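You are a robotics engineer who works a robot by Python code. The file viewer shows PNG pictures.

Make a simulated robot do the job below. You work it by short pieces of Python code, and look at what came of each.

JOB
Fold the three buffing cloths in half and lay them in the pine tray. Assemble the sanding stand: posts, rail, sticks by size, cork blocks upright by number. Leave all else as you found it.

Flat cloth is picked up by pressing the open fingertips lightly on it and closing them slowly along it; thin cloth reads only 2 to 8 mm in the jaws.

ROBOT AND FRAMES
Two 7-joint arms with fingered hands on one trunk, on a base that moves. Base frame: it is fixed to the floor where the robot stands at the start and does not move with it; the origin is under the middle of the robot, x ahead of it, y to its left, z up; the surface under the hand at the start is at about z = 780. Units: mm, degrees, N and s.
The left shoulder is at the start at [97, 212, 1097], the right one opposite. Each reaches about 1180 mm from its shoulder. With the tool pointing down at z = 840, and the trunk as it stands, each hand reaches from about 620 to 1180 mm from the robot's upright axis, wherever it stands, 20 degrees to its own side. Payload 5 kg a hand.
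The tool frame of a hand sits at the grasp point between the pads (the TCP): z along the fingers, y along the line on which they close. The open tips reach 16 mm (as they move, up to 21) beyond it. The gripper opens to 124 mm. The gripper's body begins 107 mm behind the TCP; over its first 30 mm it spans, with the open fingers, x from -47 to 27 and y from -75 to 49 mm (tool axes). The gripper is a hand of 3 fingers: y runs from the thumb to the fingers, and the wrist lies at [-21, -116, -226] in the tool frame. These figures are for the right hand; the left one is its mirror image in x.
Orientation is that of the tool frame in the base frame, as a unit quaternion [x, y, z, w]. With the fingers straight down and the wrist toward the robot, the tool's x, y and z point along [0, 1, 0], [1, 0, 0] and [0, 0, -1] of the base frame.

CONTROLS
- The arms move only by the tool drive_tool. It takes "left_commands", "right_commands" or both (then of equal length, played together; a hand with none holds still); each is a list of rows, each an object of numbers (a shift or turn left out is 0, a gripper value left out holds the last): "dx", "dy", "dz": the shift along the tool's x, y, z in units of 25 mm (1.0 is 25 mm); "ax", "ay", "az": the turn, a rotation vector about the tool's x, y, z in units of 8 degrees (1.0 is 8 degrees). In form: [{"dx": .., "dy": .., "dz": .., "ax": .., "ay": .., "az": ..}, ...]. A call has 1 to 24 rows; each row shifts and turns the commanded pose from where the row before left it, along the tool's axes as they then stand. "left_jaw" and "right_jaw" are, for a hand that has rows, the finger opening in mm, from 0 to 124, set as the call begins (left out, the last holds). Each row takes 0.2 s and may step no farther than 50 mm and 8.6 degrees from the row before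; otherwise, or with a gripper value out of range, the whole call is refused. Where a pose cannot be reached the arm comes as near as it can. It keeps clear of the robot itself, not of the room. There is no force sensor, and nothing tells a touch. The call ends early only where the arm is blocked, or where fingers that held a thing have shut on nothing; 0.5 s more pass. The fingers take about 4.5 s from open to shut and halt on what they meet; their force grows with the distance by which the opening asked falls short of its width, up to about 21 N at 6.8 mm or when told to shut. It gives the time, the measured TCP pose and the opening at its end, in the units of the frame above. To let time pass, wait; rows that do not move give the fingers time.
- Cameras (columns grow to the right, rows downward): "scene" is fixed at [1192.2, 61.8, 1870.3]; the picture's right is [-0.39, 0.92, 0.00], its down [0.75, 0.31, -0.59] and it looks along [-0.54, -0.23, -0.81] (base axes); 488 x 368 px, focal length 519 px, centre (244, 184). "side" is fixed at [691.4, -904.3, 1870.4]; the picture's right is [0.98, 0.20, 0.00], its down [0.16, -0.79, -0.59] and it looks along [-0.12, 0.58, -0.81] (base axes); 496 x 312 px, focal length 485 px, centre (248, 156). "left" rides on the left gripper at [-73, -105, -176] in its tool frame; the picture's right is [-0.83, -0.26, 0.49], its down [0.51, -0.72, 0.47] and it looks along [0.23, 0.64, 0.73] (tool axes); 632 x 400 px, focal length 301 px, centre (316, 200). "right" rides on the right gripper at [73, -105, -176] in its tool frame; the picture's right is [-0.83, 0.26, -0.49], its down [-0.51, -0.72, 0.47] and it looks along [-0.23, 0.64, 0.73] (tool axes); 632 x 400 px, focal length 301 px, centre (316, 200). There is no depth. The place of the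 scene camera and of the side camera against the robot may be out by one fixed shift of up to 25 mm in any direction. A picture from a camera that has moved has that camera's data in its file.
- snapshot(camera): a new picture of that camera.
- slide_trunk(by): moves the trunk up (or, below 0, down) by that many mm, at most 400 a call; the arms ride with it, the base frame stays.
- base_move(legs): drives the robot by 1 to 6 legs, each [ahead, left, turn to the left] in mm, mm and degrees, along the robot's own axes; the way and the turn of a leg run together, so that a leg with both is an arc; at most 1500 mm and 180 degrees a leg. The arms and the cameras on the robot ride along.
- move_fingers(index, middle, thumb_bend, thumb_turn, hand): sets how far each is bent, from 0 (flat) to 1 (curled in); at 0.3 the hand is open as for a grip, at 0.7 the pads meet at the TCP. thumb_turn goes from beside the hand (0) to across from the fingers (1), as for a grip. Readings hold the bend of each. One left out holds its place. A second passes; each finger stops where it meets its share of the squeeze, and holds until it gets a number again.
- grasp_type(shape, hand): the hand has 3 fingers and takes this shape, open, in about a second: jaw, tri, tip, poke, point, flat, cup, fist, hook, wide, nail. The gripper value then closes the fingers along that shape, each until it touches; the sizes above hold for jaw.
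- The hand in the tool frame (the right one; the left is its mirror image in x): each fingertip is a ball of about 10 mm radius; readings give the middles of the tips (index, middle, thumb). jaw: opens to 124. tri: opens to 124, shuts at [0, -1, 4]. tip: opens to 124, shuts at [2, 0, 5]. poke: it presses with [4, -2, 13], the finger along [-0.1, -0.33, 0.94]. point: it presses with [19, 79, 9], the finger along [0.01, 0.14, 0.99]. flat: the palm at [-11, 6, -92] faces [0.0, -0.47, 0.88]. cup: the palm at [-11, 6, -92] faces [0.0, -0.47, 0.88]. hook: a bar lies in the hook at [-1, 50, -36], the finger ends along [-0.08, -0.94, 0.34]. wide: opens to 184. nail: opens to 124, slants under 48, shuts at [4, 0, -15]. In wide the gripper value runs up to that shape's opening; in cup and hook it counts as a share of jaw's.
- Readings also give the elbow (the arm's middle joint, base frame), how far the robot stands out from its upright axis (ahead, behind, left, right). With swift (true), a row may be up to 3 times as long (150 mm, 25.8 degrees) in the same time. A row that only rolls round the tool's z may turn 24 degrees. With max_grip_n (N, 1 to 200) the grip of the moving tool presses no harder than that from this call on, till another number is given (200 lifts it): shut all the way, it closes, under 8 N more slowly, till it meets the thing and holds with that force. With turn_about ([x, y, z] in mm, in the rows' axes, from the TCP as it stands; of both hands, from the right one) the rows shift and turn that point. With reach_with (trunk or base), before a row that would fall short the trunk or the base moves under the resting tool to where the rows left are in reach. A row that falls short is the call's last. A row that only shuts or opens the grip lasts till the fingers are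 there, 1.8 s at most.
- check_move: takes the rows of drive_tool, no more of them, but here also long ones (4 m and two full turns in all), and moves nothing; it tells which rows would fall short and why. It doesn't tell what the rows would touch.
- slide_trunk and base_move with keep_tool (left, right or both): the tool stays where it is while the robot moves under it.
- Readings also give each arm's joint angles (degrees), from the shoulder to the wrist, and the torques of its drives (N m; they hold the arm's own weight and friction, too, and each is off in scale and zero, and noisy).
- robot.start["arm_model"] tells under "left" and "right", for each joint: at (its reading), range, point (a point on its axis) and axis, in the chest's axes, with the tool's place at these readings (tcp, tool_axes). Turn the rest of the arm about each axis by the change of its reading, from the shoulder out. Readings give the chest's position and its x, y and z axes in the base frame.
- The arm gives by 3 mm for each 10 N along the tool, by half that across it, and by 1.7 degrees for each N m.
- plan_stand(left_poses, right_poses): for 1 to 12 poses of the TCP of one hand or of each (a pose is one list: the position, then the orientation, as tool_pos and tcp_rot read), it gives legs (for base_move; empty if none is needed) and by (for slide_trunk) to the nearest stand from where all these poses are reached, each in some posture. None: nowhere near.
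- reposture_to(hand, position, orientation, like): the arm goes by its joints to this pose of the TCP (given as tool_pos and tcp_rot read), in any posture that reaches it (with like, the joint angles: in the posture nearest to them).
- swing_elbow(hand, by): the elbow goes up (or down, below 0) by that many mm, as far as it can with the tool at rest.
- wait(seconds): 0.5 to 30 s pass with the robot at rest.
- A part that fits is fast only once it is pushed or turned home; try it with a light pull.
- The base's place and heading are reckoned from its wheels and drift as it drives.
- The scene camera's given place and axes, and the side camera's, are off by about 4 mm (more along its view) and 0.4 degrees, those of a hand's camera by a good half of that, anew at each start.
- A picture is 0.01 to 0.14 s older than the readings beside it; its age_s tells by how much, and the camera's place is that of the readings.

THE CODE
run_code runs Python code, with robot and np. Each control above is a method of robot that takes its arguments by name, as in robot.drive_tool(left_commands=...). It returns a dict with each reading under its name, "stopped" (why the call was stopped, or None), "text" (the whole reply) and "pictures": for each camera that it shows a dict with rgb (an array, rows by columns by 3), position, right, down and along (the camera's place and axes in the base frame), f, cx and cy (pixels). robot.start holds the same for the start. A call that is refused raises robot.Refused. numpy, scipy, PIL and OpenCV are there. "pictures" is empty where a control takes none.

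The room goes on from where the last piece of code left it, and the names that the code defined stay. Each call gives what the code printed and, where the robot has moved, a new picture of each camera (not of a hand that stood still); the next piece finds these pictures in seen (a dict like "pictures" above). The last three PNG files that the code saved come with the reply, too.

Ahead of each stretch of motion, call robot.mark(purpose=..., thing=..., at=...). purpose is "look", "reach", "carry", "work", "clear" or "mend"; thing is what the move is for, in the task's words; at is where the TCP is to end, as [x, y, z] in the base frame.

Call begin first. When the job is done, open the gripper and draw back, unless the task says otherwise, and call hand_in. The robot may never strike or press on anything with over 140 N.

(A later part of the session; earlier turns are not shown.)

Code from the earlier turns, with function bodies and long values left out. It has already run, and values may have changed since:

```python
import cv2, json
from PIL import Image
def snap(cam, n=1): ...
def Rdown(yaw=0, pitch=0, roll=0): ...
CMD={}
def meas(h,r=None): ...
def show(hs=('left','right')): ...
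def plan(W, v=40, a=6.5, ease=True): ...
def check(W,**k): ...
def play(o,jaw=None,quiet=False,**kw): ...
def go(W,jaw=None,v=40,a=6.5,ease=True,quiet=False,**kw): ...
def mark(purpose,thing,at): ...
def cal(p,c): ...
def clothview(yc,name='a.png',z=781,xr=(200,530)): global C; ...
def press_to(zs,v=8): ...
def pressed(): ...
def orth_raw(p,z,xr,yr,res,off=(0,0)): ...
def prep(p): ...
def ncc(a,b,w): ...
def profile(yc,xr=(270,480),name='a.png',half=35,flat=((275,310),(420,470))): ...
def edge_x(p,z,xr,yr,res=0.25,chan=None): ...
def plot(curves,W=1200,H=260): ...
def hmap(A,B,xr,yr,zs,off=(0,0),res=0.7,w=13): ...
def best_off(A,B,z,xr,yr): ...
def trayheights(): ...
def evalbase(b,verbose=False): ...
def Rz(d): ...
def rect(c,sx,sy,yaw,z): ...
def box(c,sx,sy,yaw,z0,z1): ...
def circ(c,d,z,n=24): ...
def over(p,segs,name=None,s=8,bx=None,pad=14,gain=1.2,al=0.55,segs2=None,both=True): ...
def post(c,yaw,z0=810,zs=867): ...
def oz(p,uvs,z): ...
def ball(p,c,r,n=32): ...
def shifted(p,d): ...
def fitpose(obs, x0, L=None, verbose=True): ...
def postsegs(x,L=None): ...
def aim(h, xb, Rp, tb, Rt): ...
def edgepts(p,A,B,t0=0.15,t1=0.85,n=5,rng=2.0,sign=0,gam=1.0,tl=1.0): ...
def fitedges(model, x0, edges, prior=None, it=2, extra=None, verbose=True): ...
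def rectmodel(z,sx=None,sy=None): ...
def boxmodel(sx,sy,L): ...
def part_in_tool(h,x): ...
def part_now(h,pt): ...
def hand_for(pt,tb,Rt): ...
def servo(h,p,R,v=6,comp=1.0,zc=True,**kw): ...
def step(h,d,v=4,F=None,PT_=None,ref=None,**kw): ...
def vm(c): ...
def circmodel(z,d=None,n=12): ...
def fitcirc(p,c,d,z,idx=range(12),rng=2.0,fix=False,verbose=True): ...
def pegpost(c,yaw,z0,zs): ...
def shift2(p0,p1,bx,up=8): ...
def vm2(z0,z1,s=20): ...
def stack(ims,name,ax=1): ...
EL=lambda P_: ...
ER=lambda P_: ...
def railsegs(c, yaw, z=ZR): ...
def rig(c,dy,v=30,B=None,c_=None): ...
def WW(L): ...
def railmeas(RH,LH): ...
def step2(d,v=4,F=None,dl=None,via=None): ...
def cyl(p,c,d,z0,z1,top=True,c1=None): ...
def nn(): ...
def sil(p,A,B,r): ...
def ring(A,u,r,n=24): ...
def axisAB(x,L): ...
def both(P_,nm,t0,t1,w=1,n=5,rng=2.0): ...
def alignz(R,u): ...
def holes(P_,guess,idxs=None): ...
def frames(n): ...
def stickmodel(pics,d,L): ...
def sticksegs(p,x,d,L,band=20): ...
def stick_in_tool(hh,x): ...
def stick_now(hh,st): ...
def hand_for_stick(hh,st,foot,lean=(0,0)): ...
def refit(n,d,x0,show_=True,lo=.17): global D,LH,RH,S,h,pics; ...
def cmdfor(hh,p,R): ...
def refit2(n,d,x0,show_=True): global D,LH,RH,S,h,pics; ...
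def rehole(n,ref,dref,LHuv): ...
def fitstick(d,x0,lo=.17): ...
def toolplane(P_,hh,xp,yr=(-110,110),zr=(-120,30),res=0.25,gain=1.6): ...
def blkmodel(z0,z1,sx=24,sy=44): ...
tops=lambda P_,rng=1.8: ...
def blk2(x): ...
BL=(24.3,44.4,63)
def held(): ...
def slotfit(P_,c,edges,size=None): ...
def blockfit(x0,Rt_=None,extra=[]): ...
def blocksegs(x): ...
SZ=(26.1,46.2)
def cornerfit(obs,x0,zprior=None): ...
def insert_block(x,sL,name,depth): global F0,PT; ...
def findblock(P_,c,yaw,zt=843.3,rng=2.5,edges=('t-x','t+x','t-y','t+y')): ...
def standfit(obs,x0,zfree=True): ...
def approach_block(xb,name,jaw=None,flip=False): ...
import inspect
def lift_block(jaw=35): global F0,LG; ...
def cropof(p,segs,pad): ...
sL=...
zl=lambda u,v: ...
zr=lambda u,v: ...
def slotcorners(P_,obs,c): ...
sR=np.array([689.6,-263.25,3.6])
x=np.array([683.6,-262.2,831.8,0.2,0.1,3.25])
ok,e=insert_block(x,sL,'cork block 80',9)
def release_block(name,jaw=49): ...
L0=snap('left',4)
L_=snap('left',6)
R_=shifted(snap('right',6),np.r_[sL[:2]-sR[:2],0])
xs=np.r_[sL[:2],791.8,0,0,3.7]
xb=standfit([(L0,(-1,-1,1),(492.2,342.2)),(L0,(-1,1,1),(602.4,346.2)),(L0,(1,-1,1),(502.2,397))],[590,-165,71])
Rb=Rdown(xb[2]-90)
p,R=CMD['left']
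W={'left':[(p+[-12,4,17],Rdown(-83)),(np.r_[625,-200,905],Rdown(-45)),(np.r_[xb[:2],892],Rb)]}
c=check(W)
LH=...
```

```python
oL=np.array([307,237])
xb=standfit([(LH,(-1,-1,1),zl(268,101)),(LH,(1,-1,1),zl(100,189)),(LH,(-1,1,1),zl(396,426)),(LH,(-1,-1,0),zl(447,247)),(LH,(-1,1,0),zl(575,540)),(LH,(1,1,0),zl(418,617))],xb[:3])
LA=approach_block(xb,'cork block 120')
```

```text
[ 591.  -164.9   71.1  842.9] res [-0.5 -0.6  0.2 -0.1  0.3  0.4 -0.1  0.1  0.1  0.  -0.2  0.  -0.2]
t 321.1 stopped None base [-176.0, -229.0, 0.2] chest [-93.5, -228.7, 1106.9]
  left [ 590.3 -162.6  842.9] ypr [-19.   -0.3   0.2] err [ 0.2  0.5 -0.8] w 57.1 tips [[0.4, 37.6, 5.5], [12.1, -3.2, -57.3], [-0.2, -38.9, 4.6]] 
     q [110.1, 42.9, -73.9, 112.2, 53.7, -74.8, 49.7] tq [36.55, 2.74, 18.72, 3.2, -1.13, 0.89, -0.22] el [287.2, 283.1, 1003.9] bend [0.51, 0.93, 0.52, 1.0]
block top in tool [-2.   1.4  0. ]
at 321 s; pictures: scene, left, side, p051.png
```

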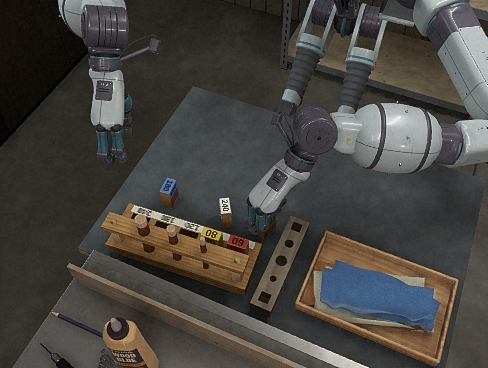

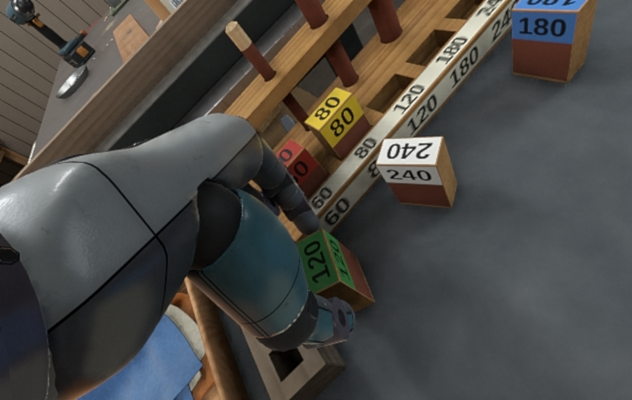

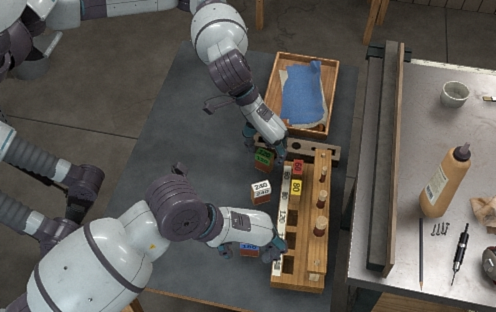

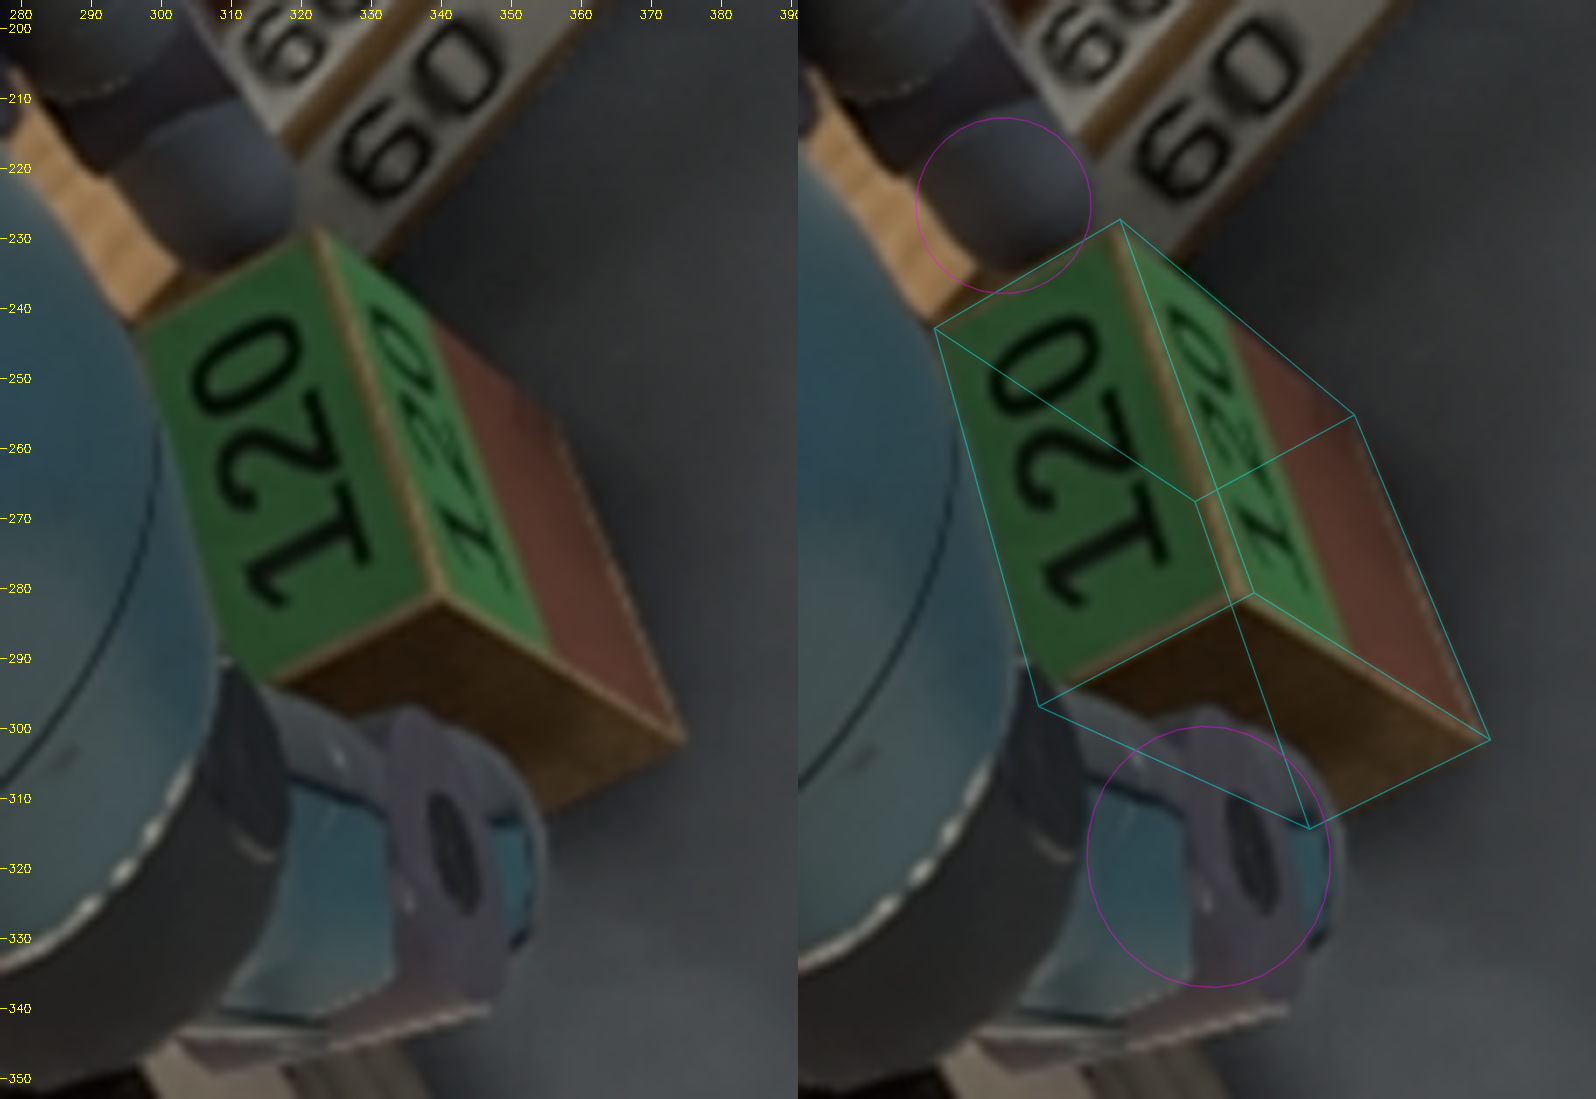

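```python
ok=lift_block(35); print(ok)
c120=np.array([686.9,-323.0])
if ok:
    p,R=CMD['left']; mark('carry','cork block 120',np.r_[c120,895])
    r=go({'left':[(p+[0,0,28],R,15)]},quiet=True); ok=held()
if ok:
    W={'left':[(p+[8,-14,80],Rdown(-26)),(np.r_[645,-262,930],Rdown(-62)),(np.r_[c120+[-6,-1],920],Rdown(-85)),(np.r_[c120+[0.5,-0.2],896],Rdown(-86.2),15)]}
    c=check(W)
    if 'every row' in c['text']:
        r=go(W,v=32); print(held())
        LH=snap('left',6); RH=snap('right',6)
        pm,Rm=meas('left'); x0=np.r_[pm+Rm@[-1.3,0.4,63],0,0,3.8]
        off=np.array([6.7,-2.8,0]); RHs=shifted(RH,-off); sg=blocksegs(x0)+rect(c120,*SZ,3.8,810.5)
        oL=np.array(cropof(LH,sg,16)); oR=np.array(cropof(RHs,sg,16)); print(oL,oR)
        for P_ in (LH,RHs): Image.fromarray(over(P_,blocksegs(x0),s=7,pad=16,gain=1.4,segs2=rect(c120,*SZ,3.8,810.5),al=.45)).save(nn())
```

```text
t 323.4 stopped None base [-176.0, -229.0, 0.2] chest [-93.6, -228.7, 1106.9]
  left [ 590.2 -162.8  843. ] ypr [-19.   -0.3   0.2] err [ 0.1  0.3 -0.7] w 39.7 tips [[-0.8, 28.1, 4.8], [12.8, -2.9, -71.2], [0.0, -31.8, 2.7]] 
     q [110.1, 42.8, -73.9, 112.3, 53.7, -74.8, 49.7] tq [36.7, 0.85, 17.14, 2.52, -1.02, 0.9, -0.22] el [287.2, 283.1, 1003.9] bend [0.57, 1.0, 0.57, 1.0]
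True
label shift in hand (array([0.4, 0.2]), 0.97) 38.9 [[-0.8, 28.1, 4.8], [12.8, -2.9, -71.2], [-0.7, -31.3, 4.2]]
14 rows: every row is in reach
left fingertips at the last pose, as now bent (base frame): [[689.0, -352.0, 890.0], [701.0, -320.0, 966.0], [686.0, -293.0, 891.0]]
t 327.9 stopped None base [-176.0, -229.0, 0.2] chest [-93.3, -228.8, 1106.5]
  left [ 688.3 -324.1  894.4] ypr [-86.   -0.3  -0.1] err [ 0.9 -0.9 -1.6] w 38.9 tips [[-0.8, 28.1, 4.8], [12.8, -2.9, -71.2], [-0.7, -31.3, 4.2]] 
     q [115.5, 16.7, -67.8, 68.2, 96.0, -74.8, -38.6] tq [47.53, -1.58, 14.95, 3.85, 0.35, 0.89, -0.04] el [386.1, 88.1, 1025.1] bend [0.58, 1.0, 0.57, 1.0]
label shift in hand (array([0.1, 0.4]), 0.72) 38.9 [[-0.8, 28.1, 4.8], [12.8, -2.9, -71.2], [-0.7, -31.3, 4.2]]
True
[280 211] [135  80]
at 328 s; pictures: scene, left, side, p052.png, p053.png
```

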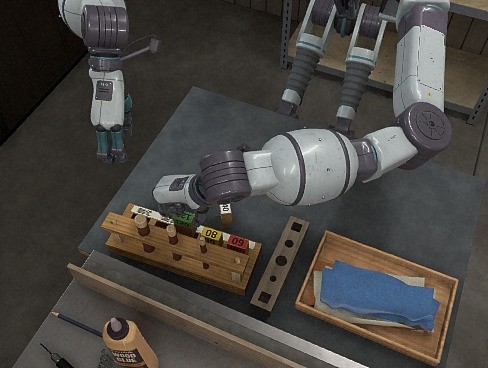

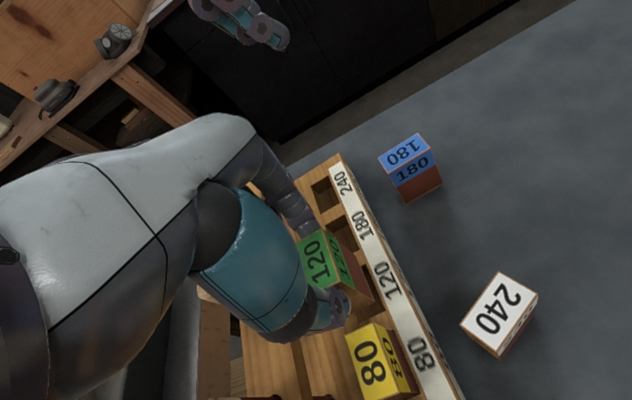

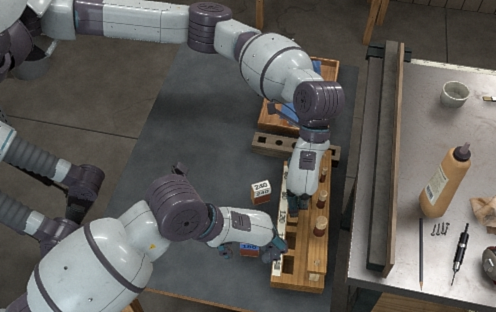

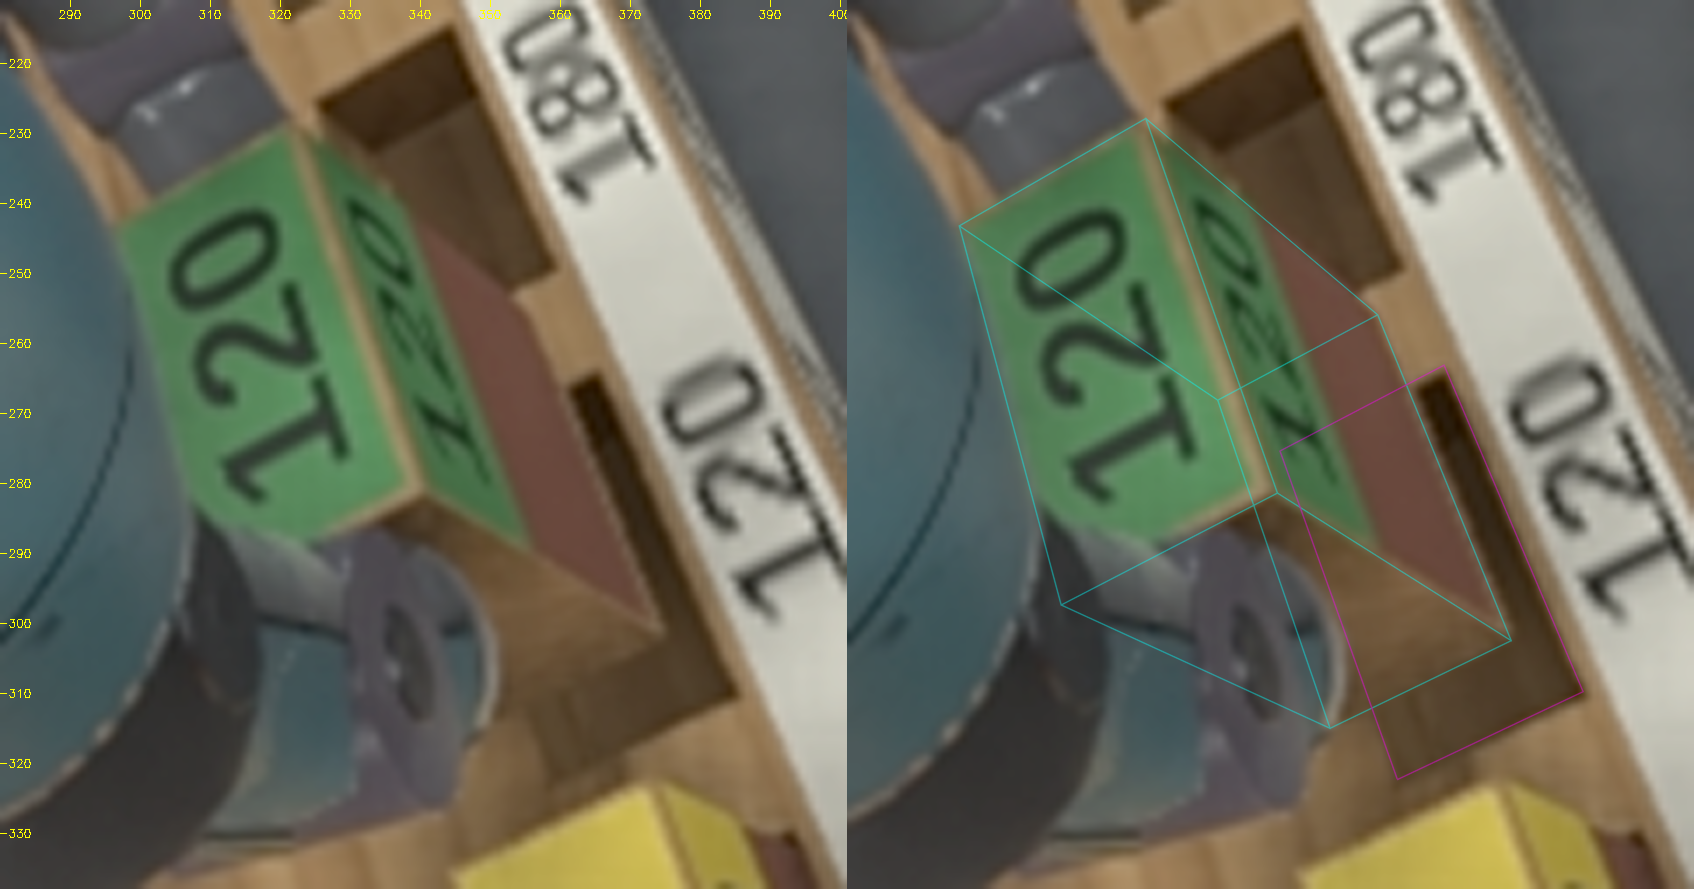

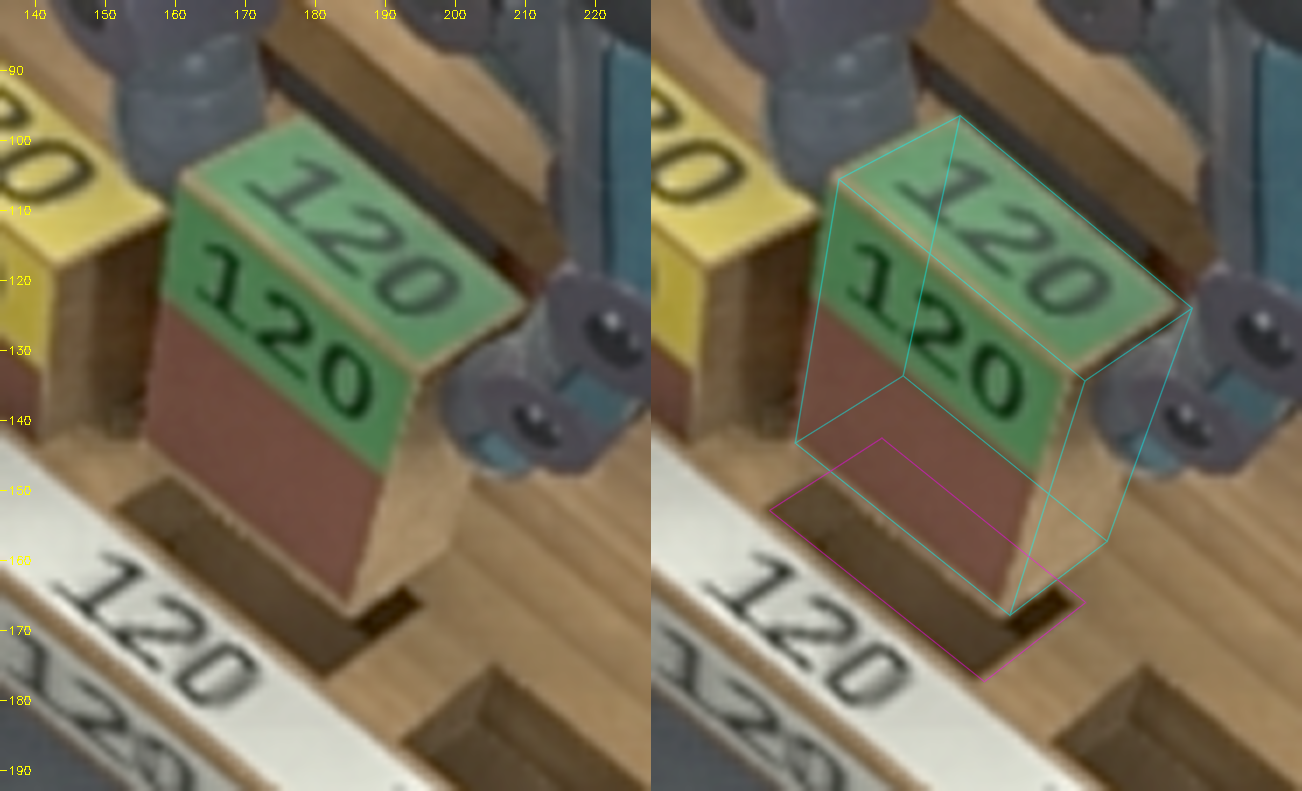

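```python
sL=slotfit(LH,c120,[('-x',dict(rng=1.5)),('+y',dict(rng=2,t0=0.1,t1=0.7)),('-y',dict(t0=0.03,t1=0.17,rng=2))],size=SZ)
sL2=slotcorners(LH,[((-1,-1),zl(602,372)),((-1,1),zl(739,696))],c120)
sR=slotcorners(RH,[((-1,1),zr(113,511)),((-1,-1),zr(325,679)),((1,-1),zr(426,603))],c120+off[:2])
R2=shifted(RH,np.r_[sL[:2]-sR[:2],0]); print(sR[:2]-sL[:2])
x=cornerfit([(LH,(-1,-1,1),zl(294,117)),(LH,(-1,1,1),zl(425,491)),(LH,(1,-1,1),zl(112,226)),(LH,(-1,-1,0),zl(530,316)),(LH,(-1,1,0),zl(663,635)),
 (R2,(-1,1,1),zr(180,175)),(R2,(1,1,1),zr(302,112)),(R2,(-1,-1,1),zr(420,375)),(R2,(1,-1,1),zr(531,303)),(R2,(-1,-1,0),zr(350,616)),(R2,(-1,1,0),zr(139,441)),(R2,(1,-1,0),zr(452,545))],x0)
print(x0, part_in_tool('left',x)[0])
```

```text
[686.7, -322.2, 4.07] | -x:5 0.00/0.05 +y:5 0.03/0.13 -y:5 0.02/0.05
[ 686.7 -322.2    3.7] [-0.2 -0.3  0.1  0.3 -0. ]
[ 692.7 -325.     3.6] [-0.3 -0.3  0.1  0.3  0.3 -0.1 -0.1]
[ 6.  -2.8]
[ 686.3 -324.1  832.5   -0.3    0.2    3.5] res [ 0.5 -0.1  0.6  0.6 -0.2 -0.3  0.3 -0.7  0.4  0.6  0.1 -0.2  0.2 -0.1  1.   0.1  0.7  0.1  0.4 -0.2 -0.1  0.1 -0.1 -0.6  0. ]
[ 686.9 -324.2  831.4    0.     0.     3.8] [-1.9  0.2 61.9]
at 328 s; pictures: none, as the robot has not moved
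```

```python
x[2]=832.2; sL[2]=3.85
ok,e=insert_block(x,sL,'cork block 120',9); print(ok,e)
```

```text
at rim [-0.9 -0.3  2.4] [-0.3  0.1  3.6]
in [ 0.1 -0.  -8.8] [-0.3  0.1  3.5] err [ 0.3 -0.6 -1. ] F [ 0.9 -1.1 -1. ]
label shift in hand (array([0. , 0.4]), 0.78) 38.9 [[-0.8, 28.1, 4.8], [12.8, -2.9, -71.2], [-0.7, -31.3, 4.2]]
True [ 0.3 -0.6 -1. ]
at 330 s; pictures: scene, left, side, p054.png
```

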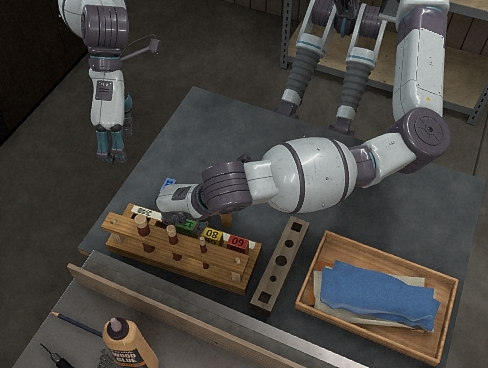

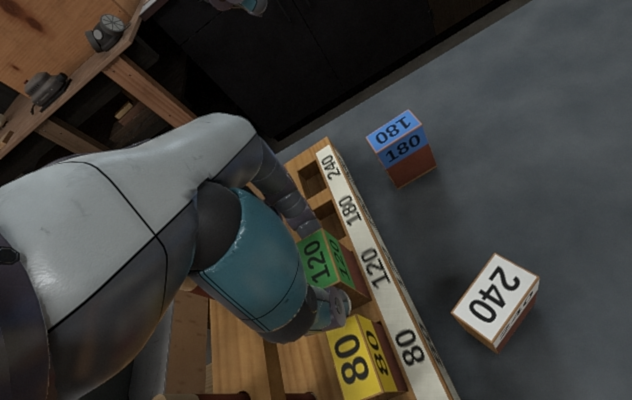

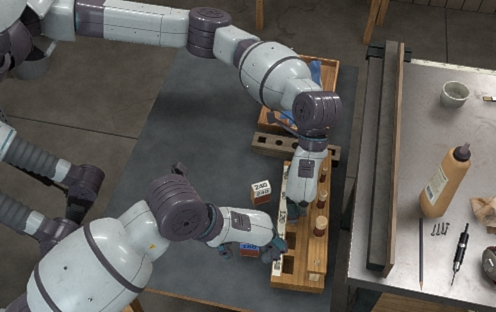

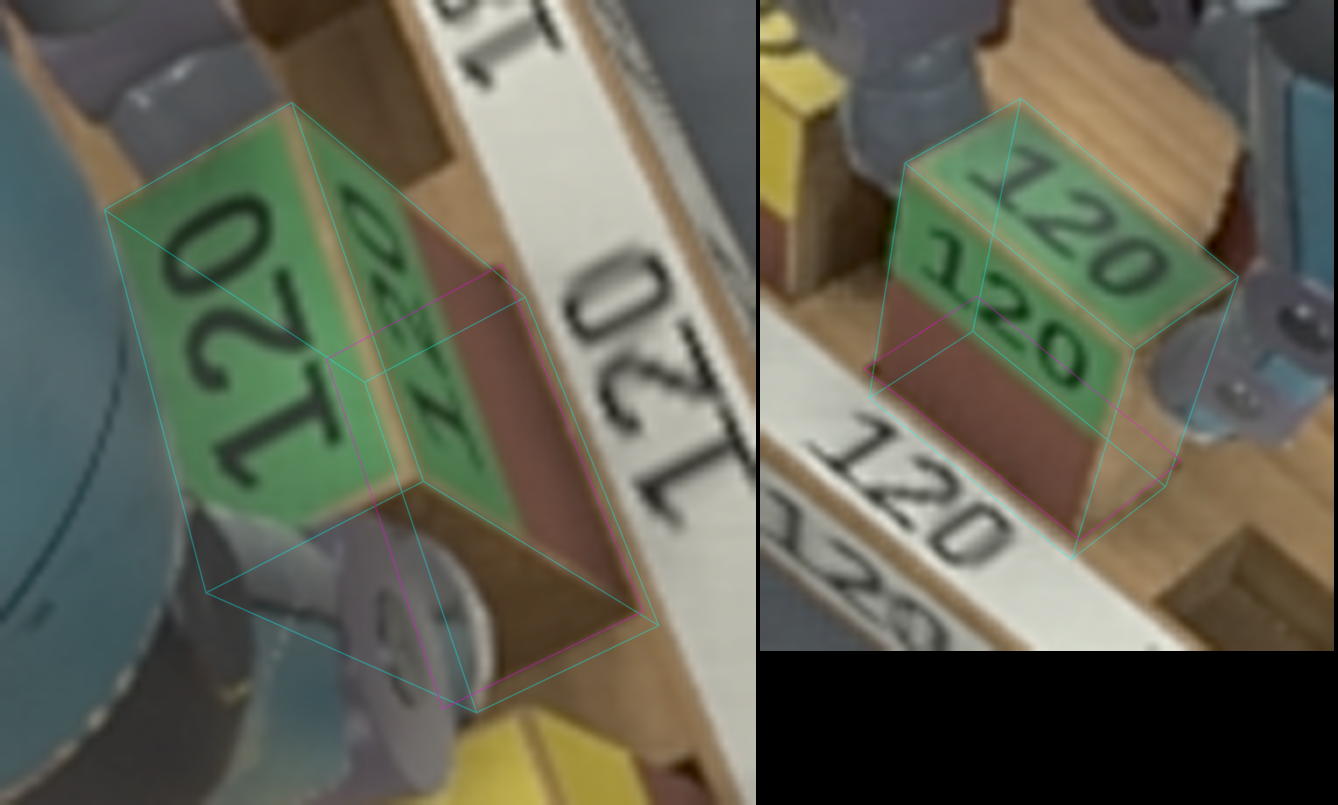

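```python
L0=snap('left',6)
r=release_block('cork block 120',49.5)
L_=snap('left',6); R_=shifted(snap('right',6),np.r_[sL[:2]-sR[:2],0])
xs=np.r_[sL[:2],791.8,0,0,3.7]; S120=sL.copy()
stack([over(P_,blocksegs(xs),s=6,pad=24,gain=1.4,al=.35,both=False) for P_ in (L_,R_)],nn())
b=box((600,-418),BL[0],BL[1],94,780.3,843.3); print(cropof(L0,b,16))
Image.fromarray(over(L0,b,s=7,pad=16,al=.5)).save(nn())
```

```text
t 332.1 stopped None base [-176.0, -229.0, 0.2] chest [-93.6, -228.7, 1106.9]
  left [ 688.6 -324.8  884. ] ypr [-85.9  -0.3   0. ] err [ 0.  -0.6 -0.9] w 49.0 tips [[-0.3, 34.5, 4.8], [12.7, -3.1, -64.1], [-0.2, -35.5, 3.4]] 
     q [115.0, 16.7, -68.2, 68.2, 95.8, -74.0, -38.9] tq [48.29, -0.6, 17.31, 4.23, 0.53, 0.7, -0.23] el [385.0, 87.9, 1021.0] bend [0.54, 0.97, 0.54, 1.0]
(347, 93)
at 332 s; pictures: scene, left, side, p055.png, p056.png
```

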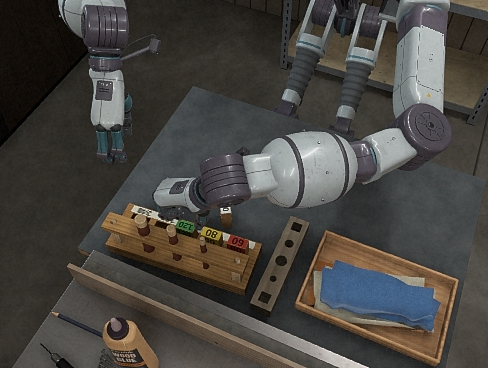

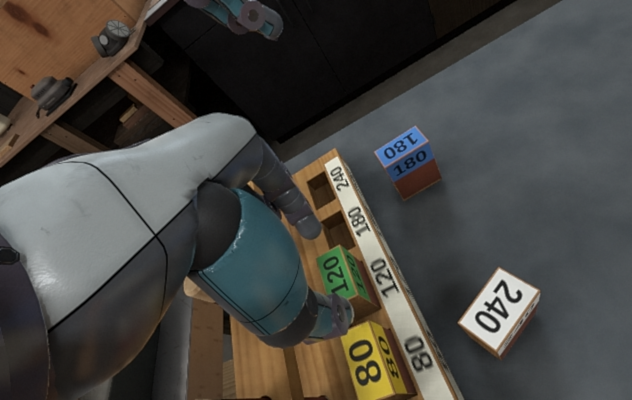

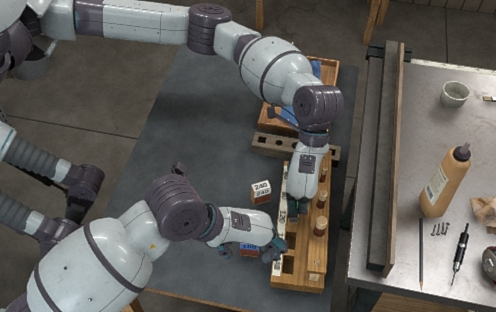

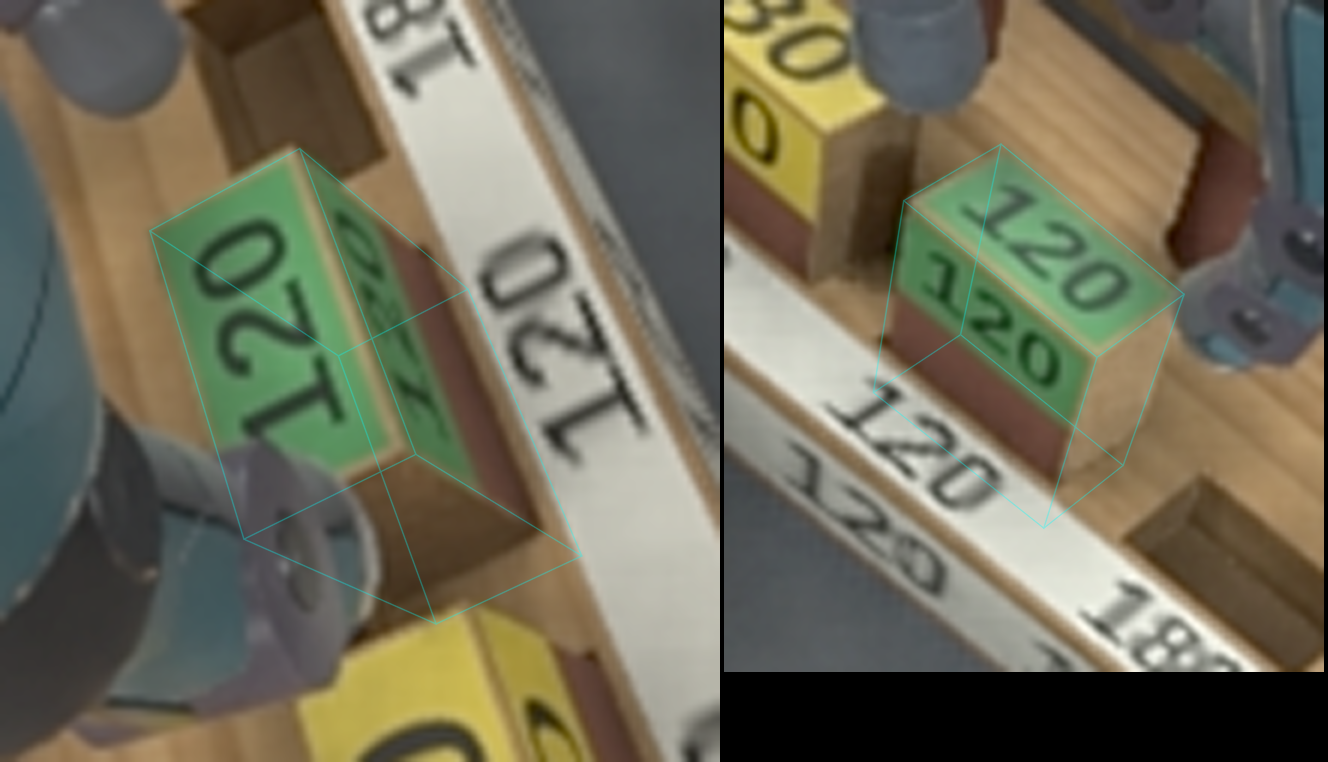

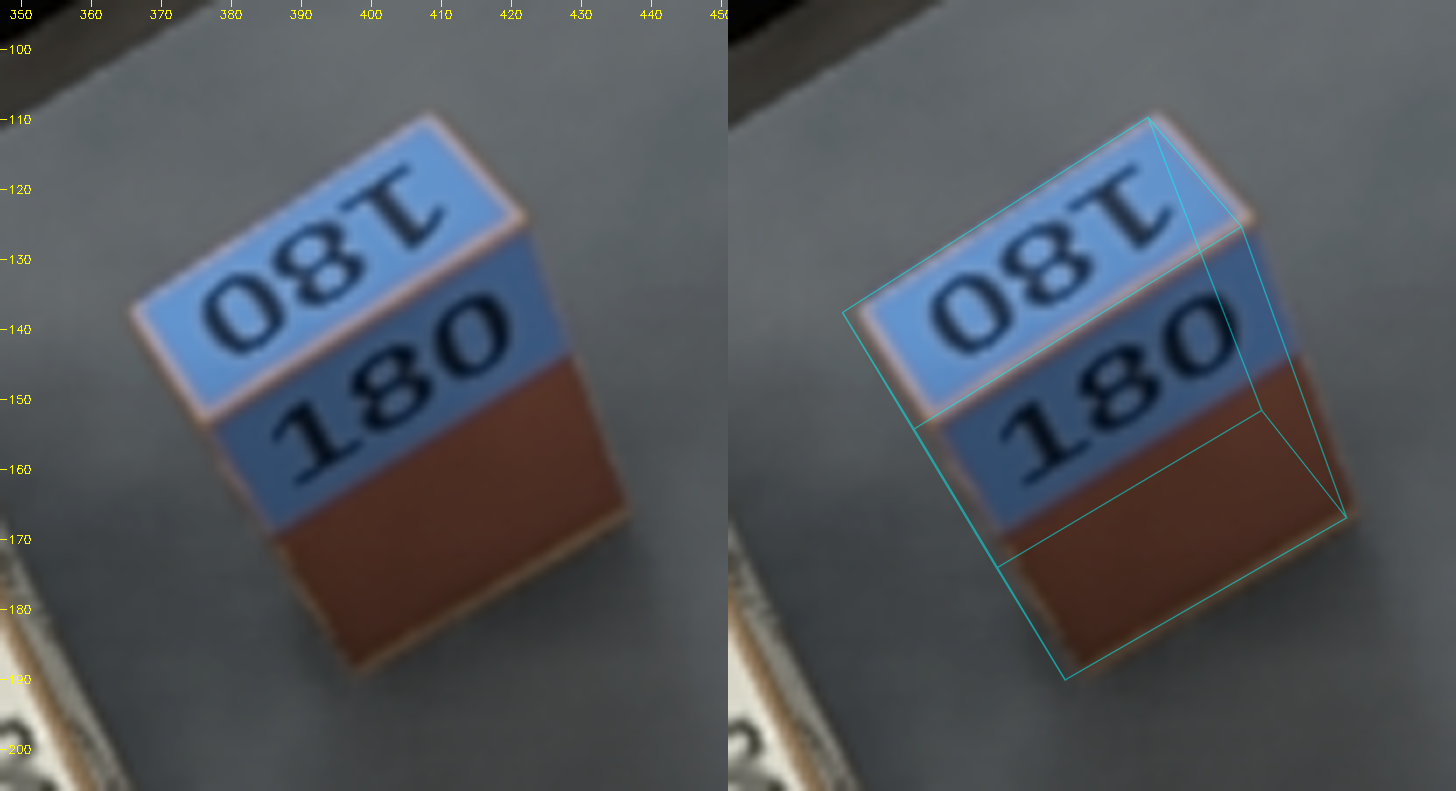

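```python
oL=np.array([347,93])
xb=standfit([(L0,(-1,1,1),zl(430,110)),(L0,(1,1,1),zl(530,218)),(L0,(-1,-1,1),zl(128,311)),(L0,(1,-1,1),zl(201,425)),(L0,(1,1,0),zl(633,515)),(L0,(1,-1,0),zl(354,677))],[600,-418,94])
Rb=Rdown(xb[2]-90); p,R=CMD['left']
WL=[(p+[-14,-2,17],Rdown(-82)),(np.r_[630,-375,905],Rdown(-35)),(np.r_[xb[:2]+[1.5,0],892],Rb)]
WR=[(np.array([540,-660,1000.]),Rdown(28))]
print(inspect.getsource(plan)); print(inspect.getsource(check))
c=check({'left':WL,'right':WR})
c=check({'right':WR})
c=check({'left':WL+[(np.r_[xb[:2],843],Rb)]})
```

```text
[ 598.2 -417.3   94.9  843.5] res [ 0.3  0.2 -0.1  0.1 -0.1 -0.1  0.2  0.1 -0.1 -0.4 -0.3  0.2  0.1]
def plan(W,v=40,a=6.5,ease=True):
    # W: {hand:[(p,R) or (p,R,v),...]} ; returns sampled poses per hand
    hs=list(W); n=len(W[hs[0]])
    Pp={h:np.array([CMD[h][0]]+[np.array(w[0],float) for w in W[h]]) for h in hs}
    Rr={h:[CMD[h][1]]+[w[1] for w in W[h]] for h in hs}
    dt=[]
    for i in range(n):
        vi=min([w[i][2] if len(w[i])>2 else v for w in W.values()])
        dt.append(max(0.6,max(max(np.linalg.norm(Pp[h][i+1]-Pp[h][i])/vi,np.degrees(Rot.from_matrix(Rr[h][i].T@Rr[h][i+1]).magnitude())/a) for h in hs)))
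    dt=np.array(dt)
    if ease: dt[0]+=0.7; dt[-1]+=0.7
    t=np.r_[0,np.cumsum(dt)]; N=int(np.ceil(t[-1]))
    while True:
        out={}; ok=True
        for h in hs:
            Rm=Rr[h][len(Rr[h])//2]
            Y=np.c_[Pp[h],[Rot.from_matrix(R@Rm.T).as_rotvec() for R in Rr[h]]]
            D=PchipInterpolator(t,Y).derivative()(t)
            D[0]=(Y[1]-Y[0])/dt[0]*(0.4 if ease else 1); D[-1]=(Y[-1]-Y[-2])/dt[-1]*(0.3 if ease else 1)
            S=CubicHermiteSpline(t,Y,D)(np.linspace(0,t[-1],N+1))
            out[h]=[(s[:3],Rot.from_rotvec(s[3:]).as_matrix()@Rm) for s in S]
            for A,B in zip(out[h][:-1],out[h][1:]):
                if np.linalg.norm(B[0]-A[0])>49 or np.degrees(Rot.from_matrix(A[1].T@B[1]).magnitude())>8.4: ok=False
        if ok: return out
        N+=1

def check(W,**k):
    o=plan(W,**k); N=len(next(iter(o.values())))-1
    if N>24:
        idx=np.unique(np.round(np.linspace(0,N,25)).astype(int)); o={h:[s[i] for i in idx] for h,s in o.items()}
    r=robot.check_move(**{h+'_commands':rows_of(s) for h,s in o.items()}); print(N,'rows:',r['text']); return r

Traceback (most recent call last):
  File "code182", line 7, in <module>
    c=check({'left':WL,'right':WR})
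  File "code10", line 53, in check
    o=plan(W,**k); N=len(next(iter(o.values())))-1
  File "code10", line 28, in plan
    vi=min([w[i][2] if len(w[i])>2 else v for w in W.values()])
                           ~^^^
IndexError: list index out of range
at 332 s; pictures: none, as the robot has not moved
```

```python
WR=[(np.array([590,-555,985.]),Rdown(19)),(np.array([540,-660,1000.]),Rdown(28)),(np.array([540,-660,1000.]),Rdown(28))]
c=check({'left':WL,'right':WR},v=32)
c=check({'left':WL+[(np.r_[xb[:2],843],Rb)]})
show()
```

```text
17 rows: every row is in reach
left fingertips at the last pose, as now bent (base frame): [[635.0, -416.0, 885.0], [596.0, -406.0, 954.0], [565.0, -421.0, 886.0]]
right fingertips at the last pose, as now bent (base frame): [[569.0, -636.0, 994.0], [580.0, -657.0, 994.0], [507.0, -679.0, 995.0]]
17 rows: every row is in reach
left fingertips at the last pose, as now bent (base frame): [[633.0, -416.0, 837.0], [594.0, -405.0, 906.0], [563.0, -421.0, 838.0]]
t 332.1 stopped None base [-176.0, -229.0, 0.2] chest [-93.6, -228.7, 1106.9]
  left [ 688.6 -324.8  884. ] ypr [-85.9  -0.3   0. ] err [ 0.  -0.6 -0.9] w 49.0 tips [[-0.3, 34.5, 4.8], [12.7, -3.1, -64.1], [-0.2, -35.5, 3.4]] 
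     q [115.0, 16.7, -68.2, 68.2, 95.8, -74.0, -38.9] tq [48.29, -0.6, 17.31, 4.23, 0.53, 0.7, -0.23] el [385.0, 87.9, 1021.0] bend [0.54, 0.97, 0.54, 1.0]
  right [ 610.4 -511.1  973.9] ypr [15.  -0.2  0. ] err [ 0.4 -1.1 -1.1] w 52.5 tips [[9.4, 36.9, 5.7], [-14.4, 37.0, 5.3], [-0.3, -37.7, 4.7]] 
     q [114.1, 59.7, -62.0, 107.3, 71.1, -76.7, 30.1] tq [32.28, 3.82, 23.58, 3.22, -0.6, 1.09, 0.14] el [188.0, -837.9, 1057.0] bend [0.52, 0.52, 0.54, 1.0]
at 332 s; pictures: scene, side
```

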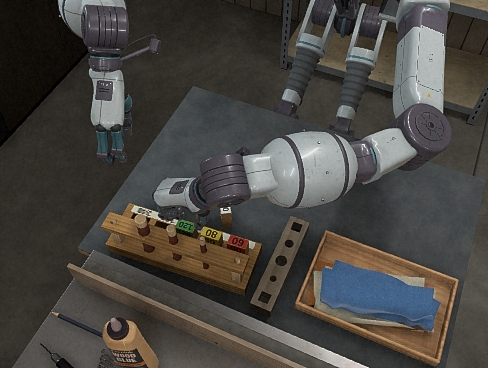

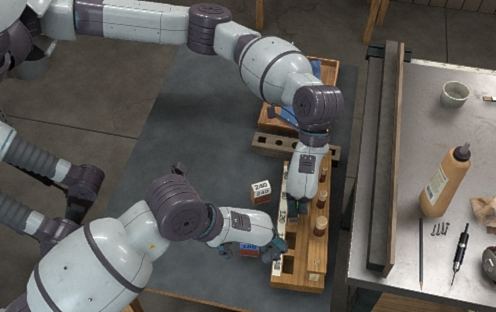

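```python
S_=cal(snap('scene',4),'scene')
im=np.clip(255*(S_['rgb']/255.)**(1/2.2),0,255).astype(np.uint8); Image.fromarray(cv2.resize(im,None,fx=2,fy=2)).save(nn())
print(oz(S_,[(0,115),(40,80),(75,52)],0))
print(oz(L_,[(280,146),(400,72),(530,0)],0))
```

```text
[[52.4, -1752.5], [-229.3, -1718.9], [-484.7, -1674.1]] mean [ -220.5 -1715.2]
[[   52.4 -1752.5    -0. ]
 [ -229.3 -1718.9     0. ]
 [ -484.7 -1674.1     0. ]]
[[1137.5, -1619.1], [367.2, -1617.4], [-252.1, -1565.0]] mean [  417.5 -1600.5]
[[ 1137.5 -1619.1     0. ]
 [  367.2 -1617.4     0. ]
 [ -252.1 -1565.      0. ]]
at 332 s; pictures: p057.png
```

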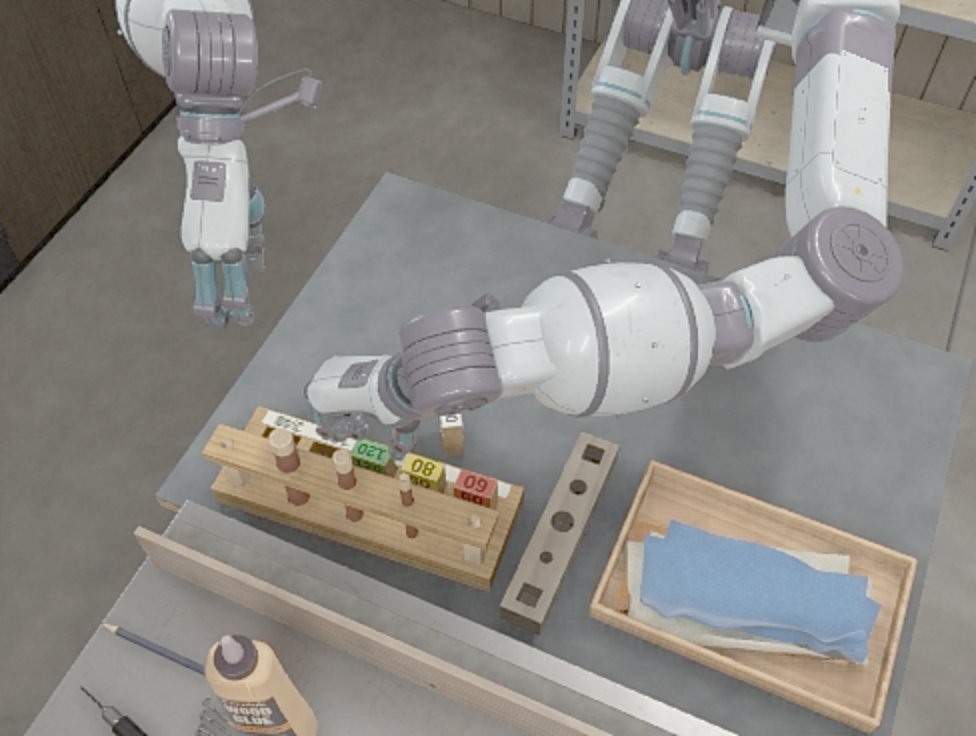

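```python
mark('reach','cork block 180',np.r_[xb[:2],843])
r=go({'left':WL,'right':WR},jaw={'left':57},v=32)
LH=snap('left',6); b=box(xb,BL[0],BL[1],xb[2],xb[3]-63,xb[3]); oL=np.array(cropof(LH,b,16)); print(oL)
Image.fromarray(over(LH,b,s=7,pad=16,al=.5)).save(nn())
```

```text
t 335.9 stopped None base [-176.0, -229.0, 0.2] chest [-93.6, -228.9, 1107.1]
  left [ 600.2 -418.   890.1] ypr [5.3 0.  0.2] err [ 0.5 -0.7 -1.9] w 54.8 tips [[-0.1, 38.2, 5.8], [12.6, -4.7, -57.0], [0.3, -39.8, 4.0]] 
     q [119.8, 9.1, -80.6, 93.5, 47.3, -96.4, 83.7] tq [43.06, -0.78, 17.78, 1.36, -1.57, 0.17, -0.2] el [399.2, 23.1, 1052.0] bend [0.51, 0.93, 0.53, 1.0]
  right [ 540.9 -660.9  998.5] ypr [28.2  0.2  0.1] err [ 0.9 -0.9 -1.5] w 52.5 tips [[9.4, 36.9, 5.7], [-14.4, 37.0, 5.3], [-0.3, -37.7, 4.7]] 
     q [110.1, 76.3, -55.7, 105.2, 91.7, -72.2, -0.2] tq [24.4, 7.04, 23.75, 2.46, 0.18, 1.24, 0.12] el [64.0, -898.0, 1076.1] bend [0.52, 0.52, 0.54, 1.0]
[307 238]
at 336 s; pictures: scene, right, left, side, p058.png
```

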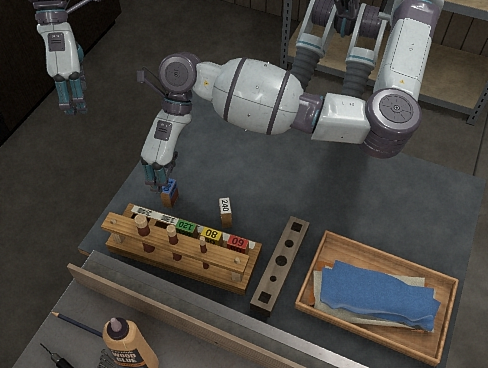

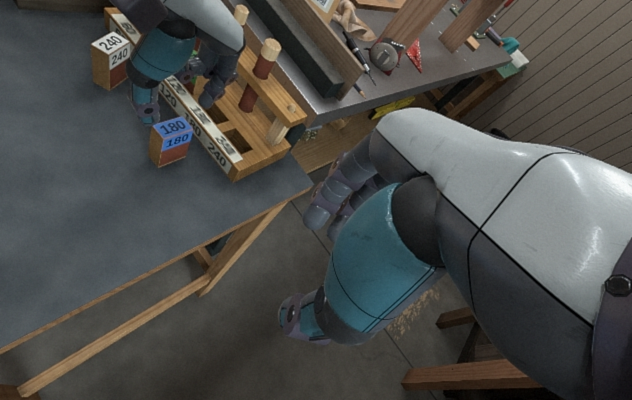

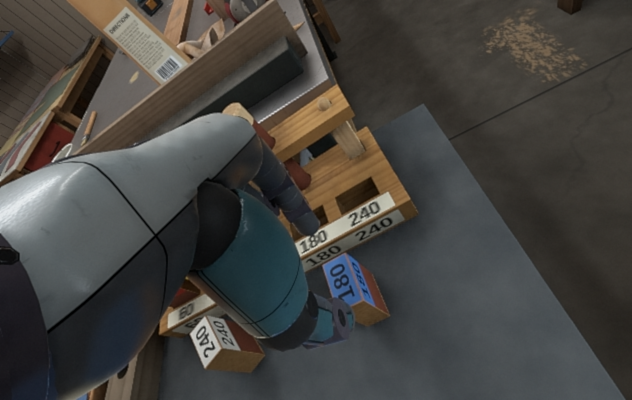

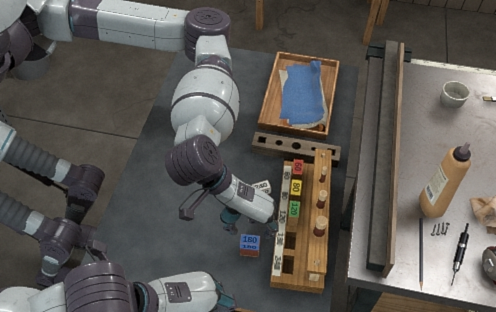

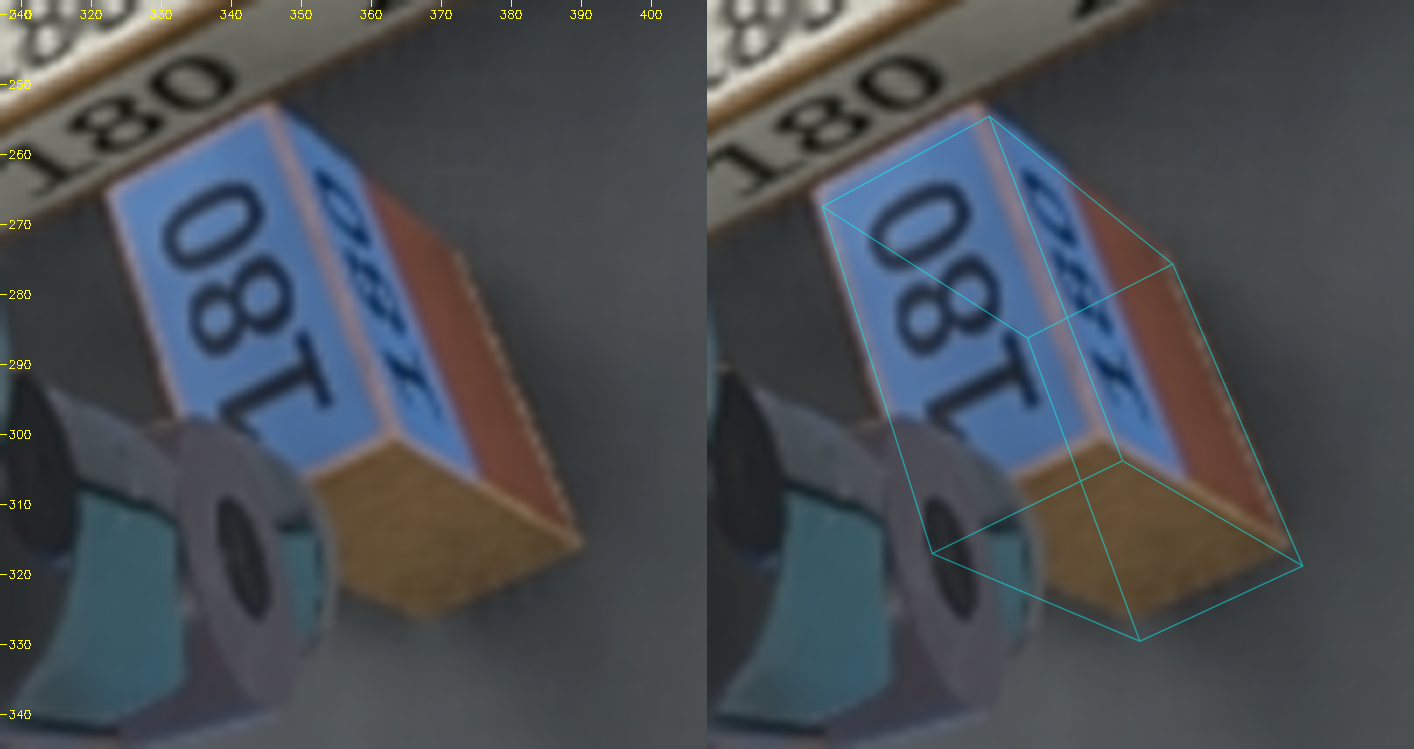

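```python
xb=standfit([(LH,(-1,-1,1),zl(272,99)),(LH,(1,-1,1),zl(103,188)),(LH,(-1,1,1),zl(399,433)),(LH,(-1,-1,0),zl(458,249)),(LH,(-1,1,0),zl(584,546)),(LH,(1,1,0),zl(421,622))],xb[:3])
print([j['range'] for j in robot.start['arm_model']['left']['joints']] if 'joints' in robot.start['arm_model']['left'] else robot.start['arm_model']['left'].keys())
LA=approach_block(xb,'cork block 180')
```

```text
[ 601.2 -416.5   95.   843.5] res [-0.2 -0.1  0.4 -0.   0.4  0.6 -0.5 -0.2 -0.2 -0.1  0.  -0.2  0.1]
dict_keys(['at', 'range', 'point', 'axis', 'slides', 'tcp', 'tool_axes'])
t 337.3 stopped None base [-176.0, -229.0, 0.2] chest [-93.4, -228.7, 1106.5]
  left [ 600.4 -416.1  843.6] ypr [ 4.6  0.2 -0.3] err [ 0.6 -1.  -1.4] w 54.8 tips [[-0.1, 38.2, 5.8], [12.6, -4.7, -57.0], [0.3, -39.8, 4.0]] 
     q [117.0, 9.8, -82.9, 94.0, 44.5, -93.5, 84.7] tq [41.0, -2.39, 17.89, 3.13, -1.73, 0.33, -0.31] el [396.0, 28.9, 1027.0] bend [0.51, 0.93, 0.53, 1.0]
block top in tool [-0.5  0.7  0.1]
at 337 s; pictures: scene, left, side, p059.png
```

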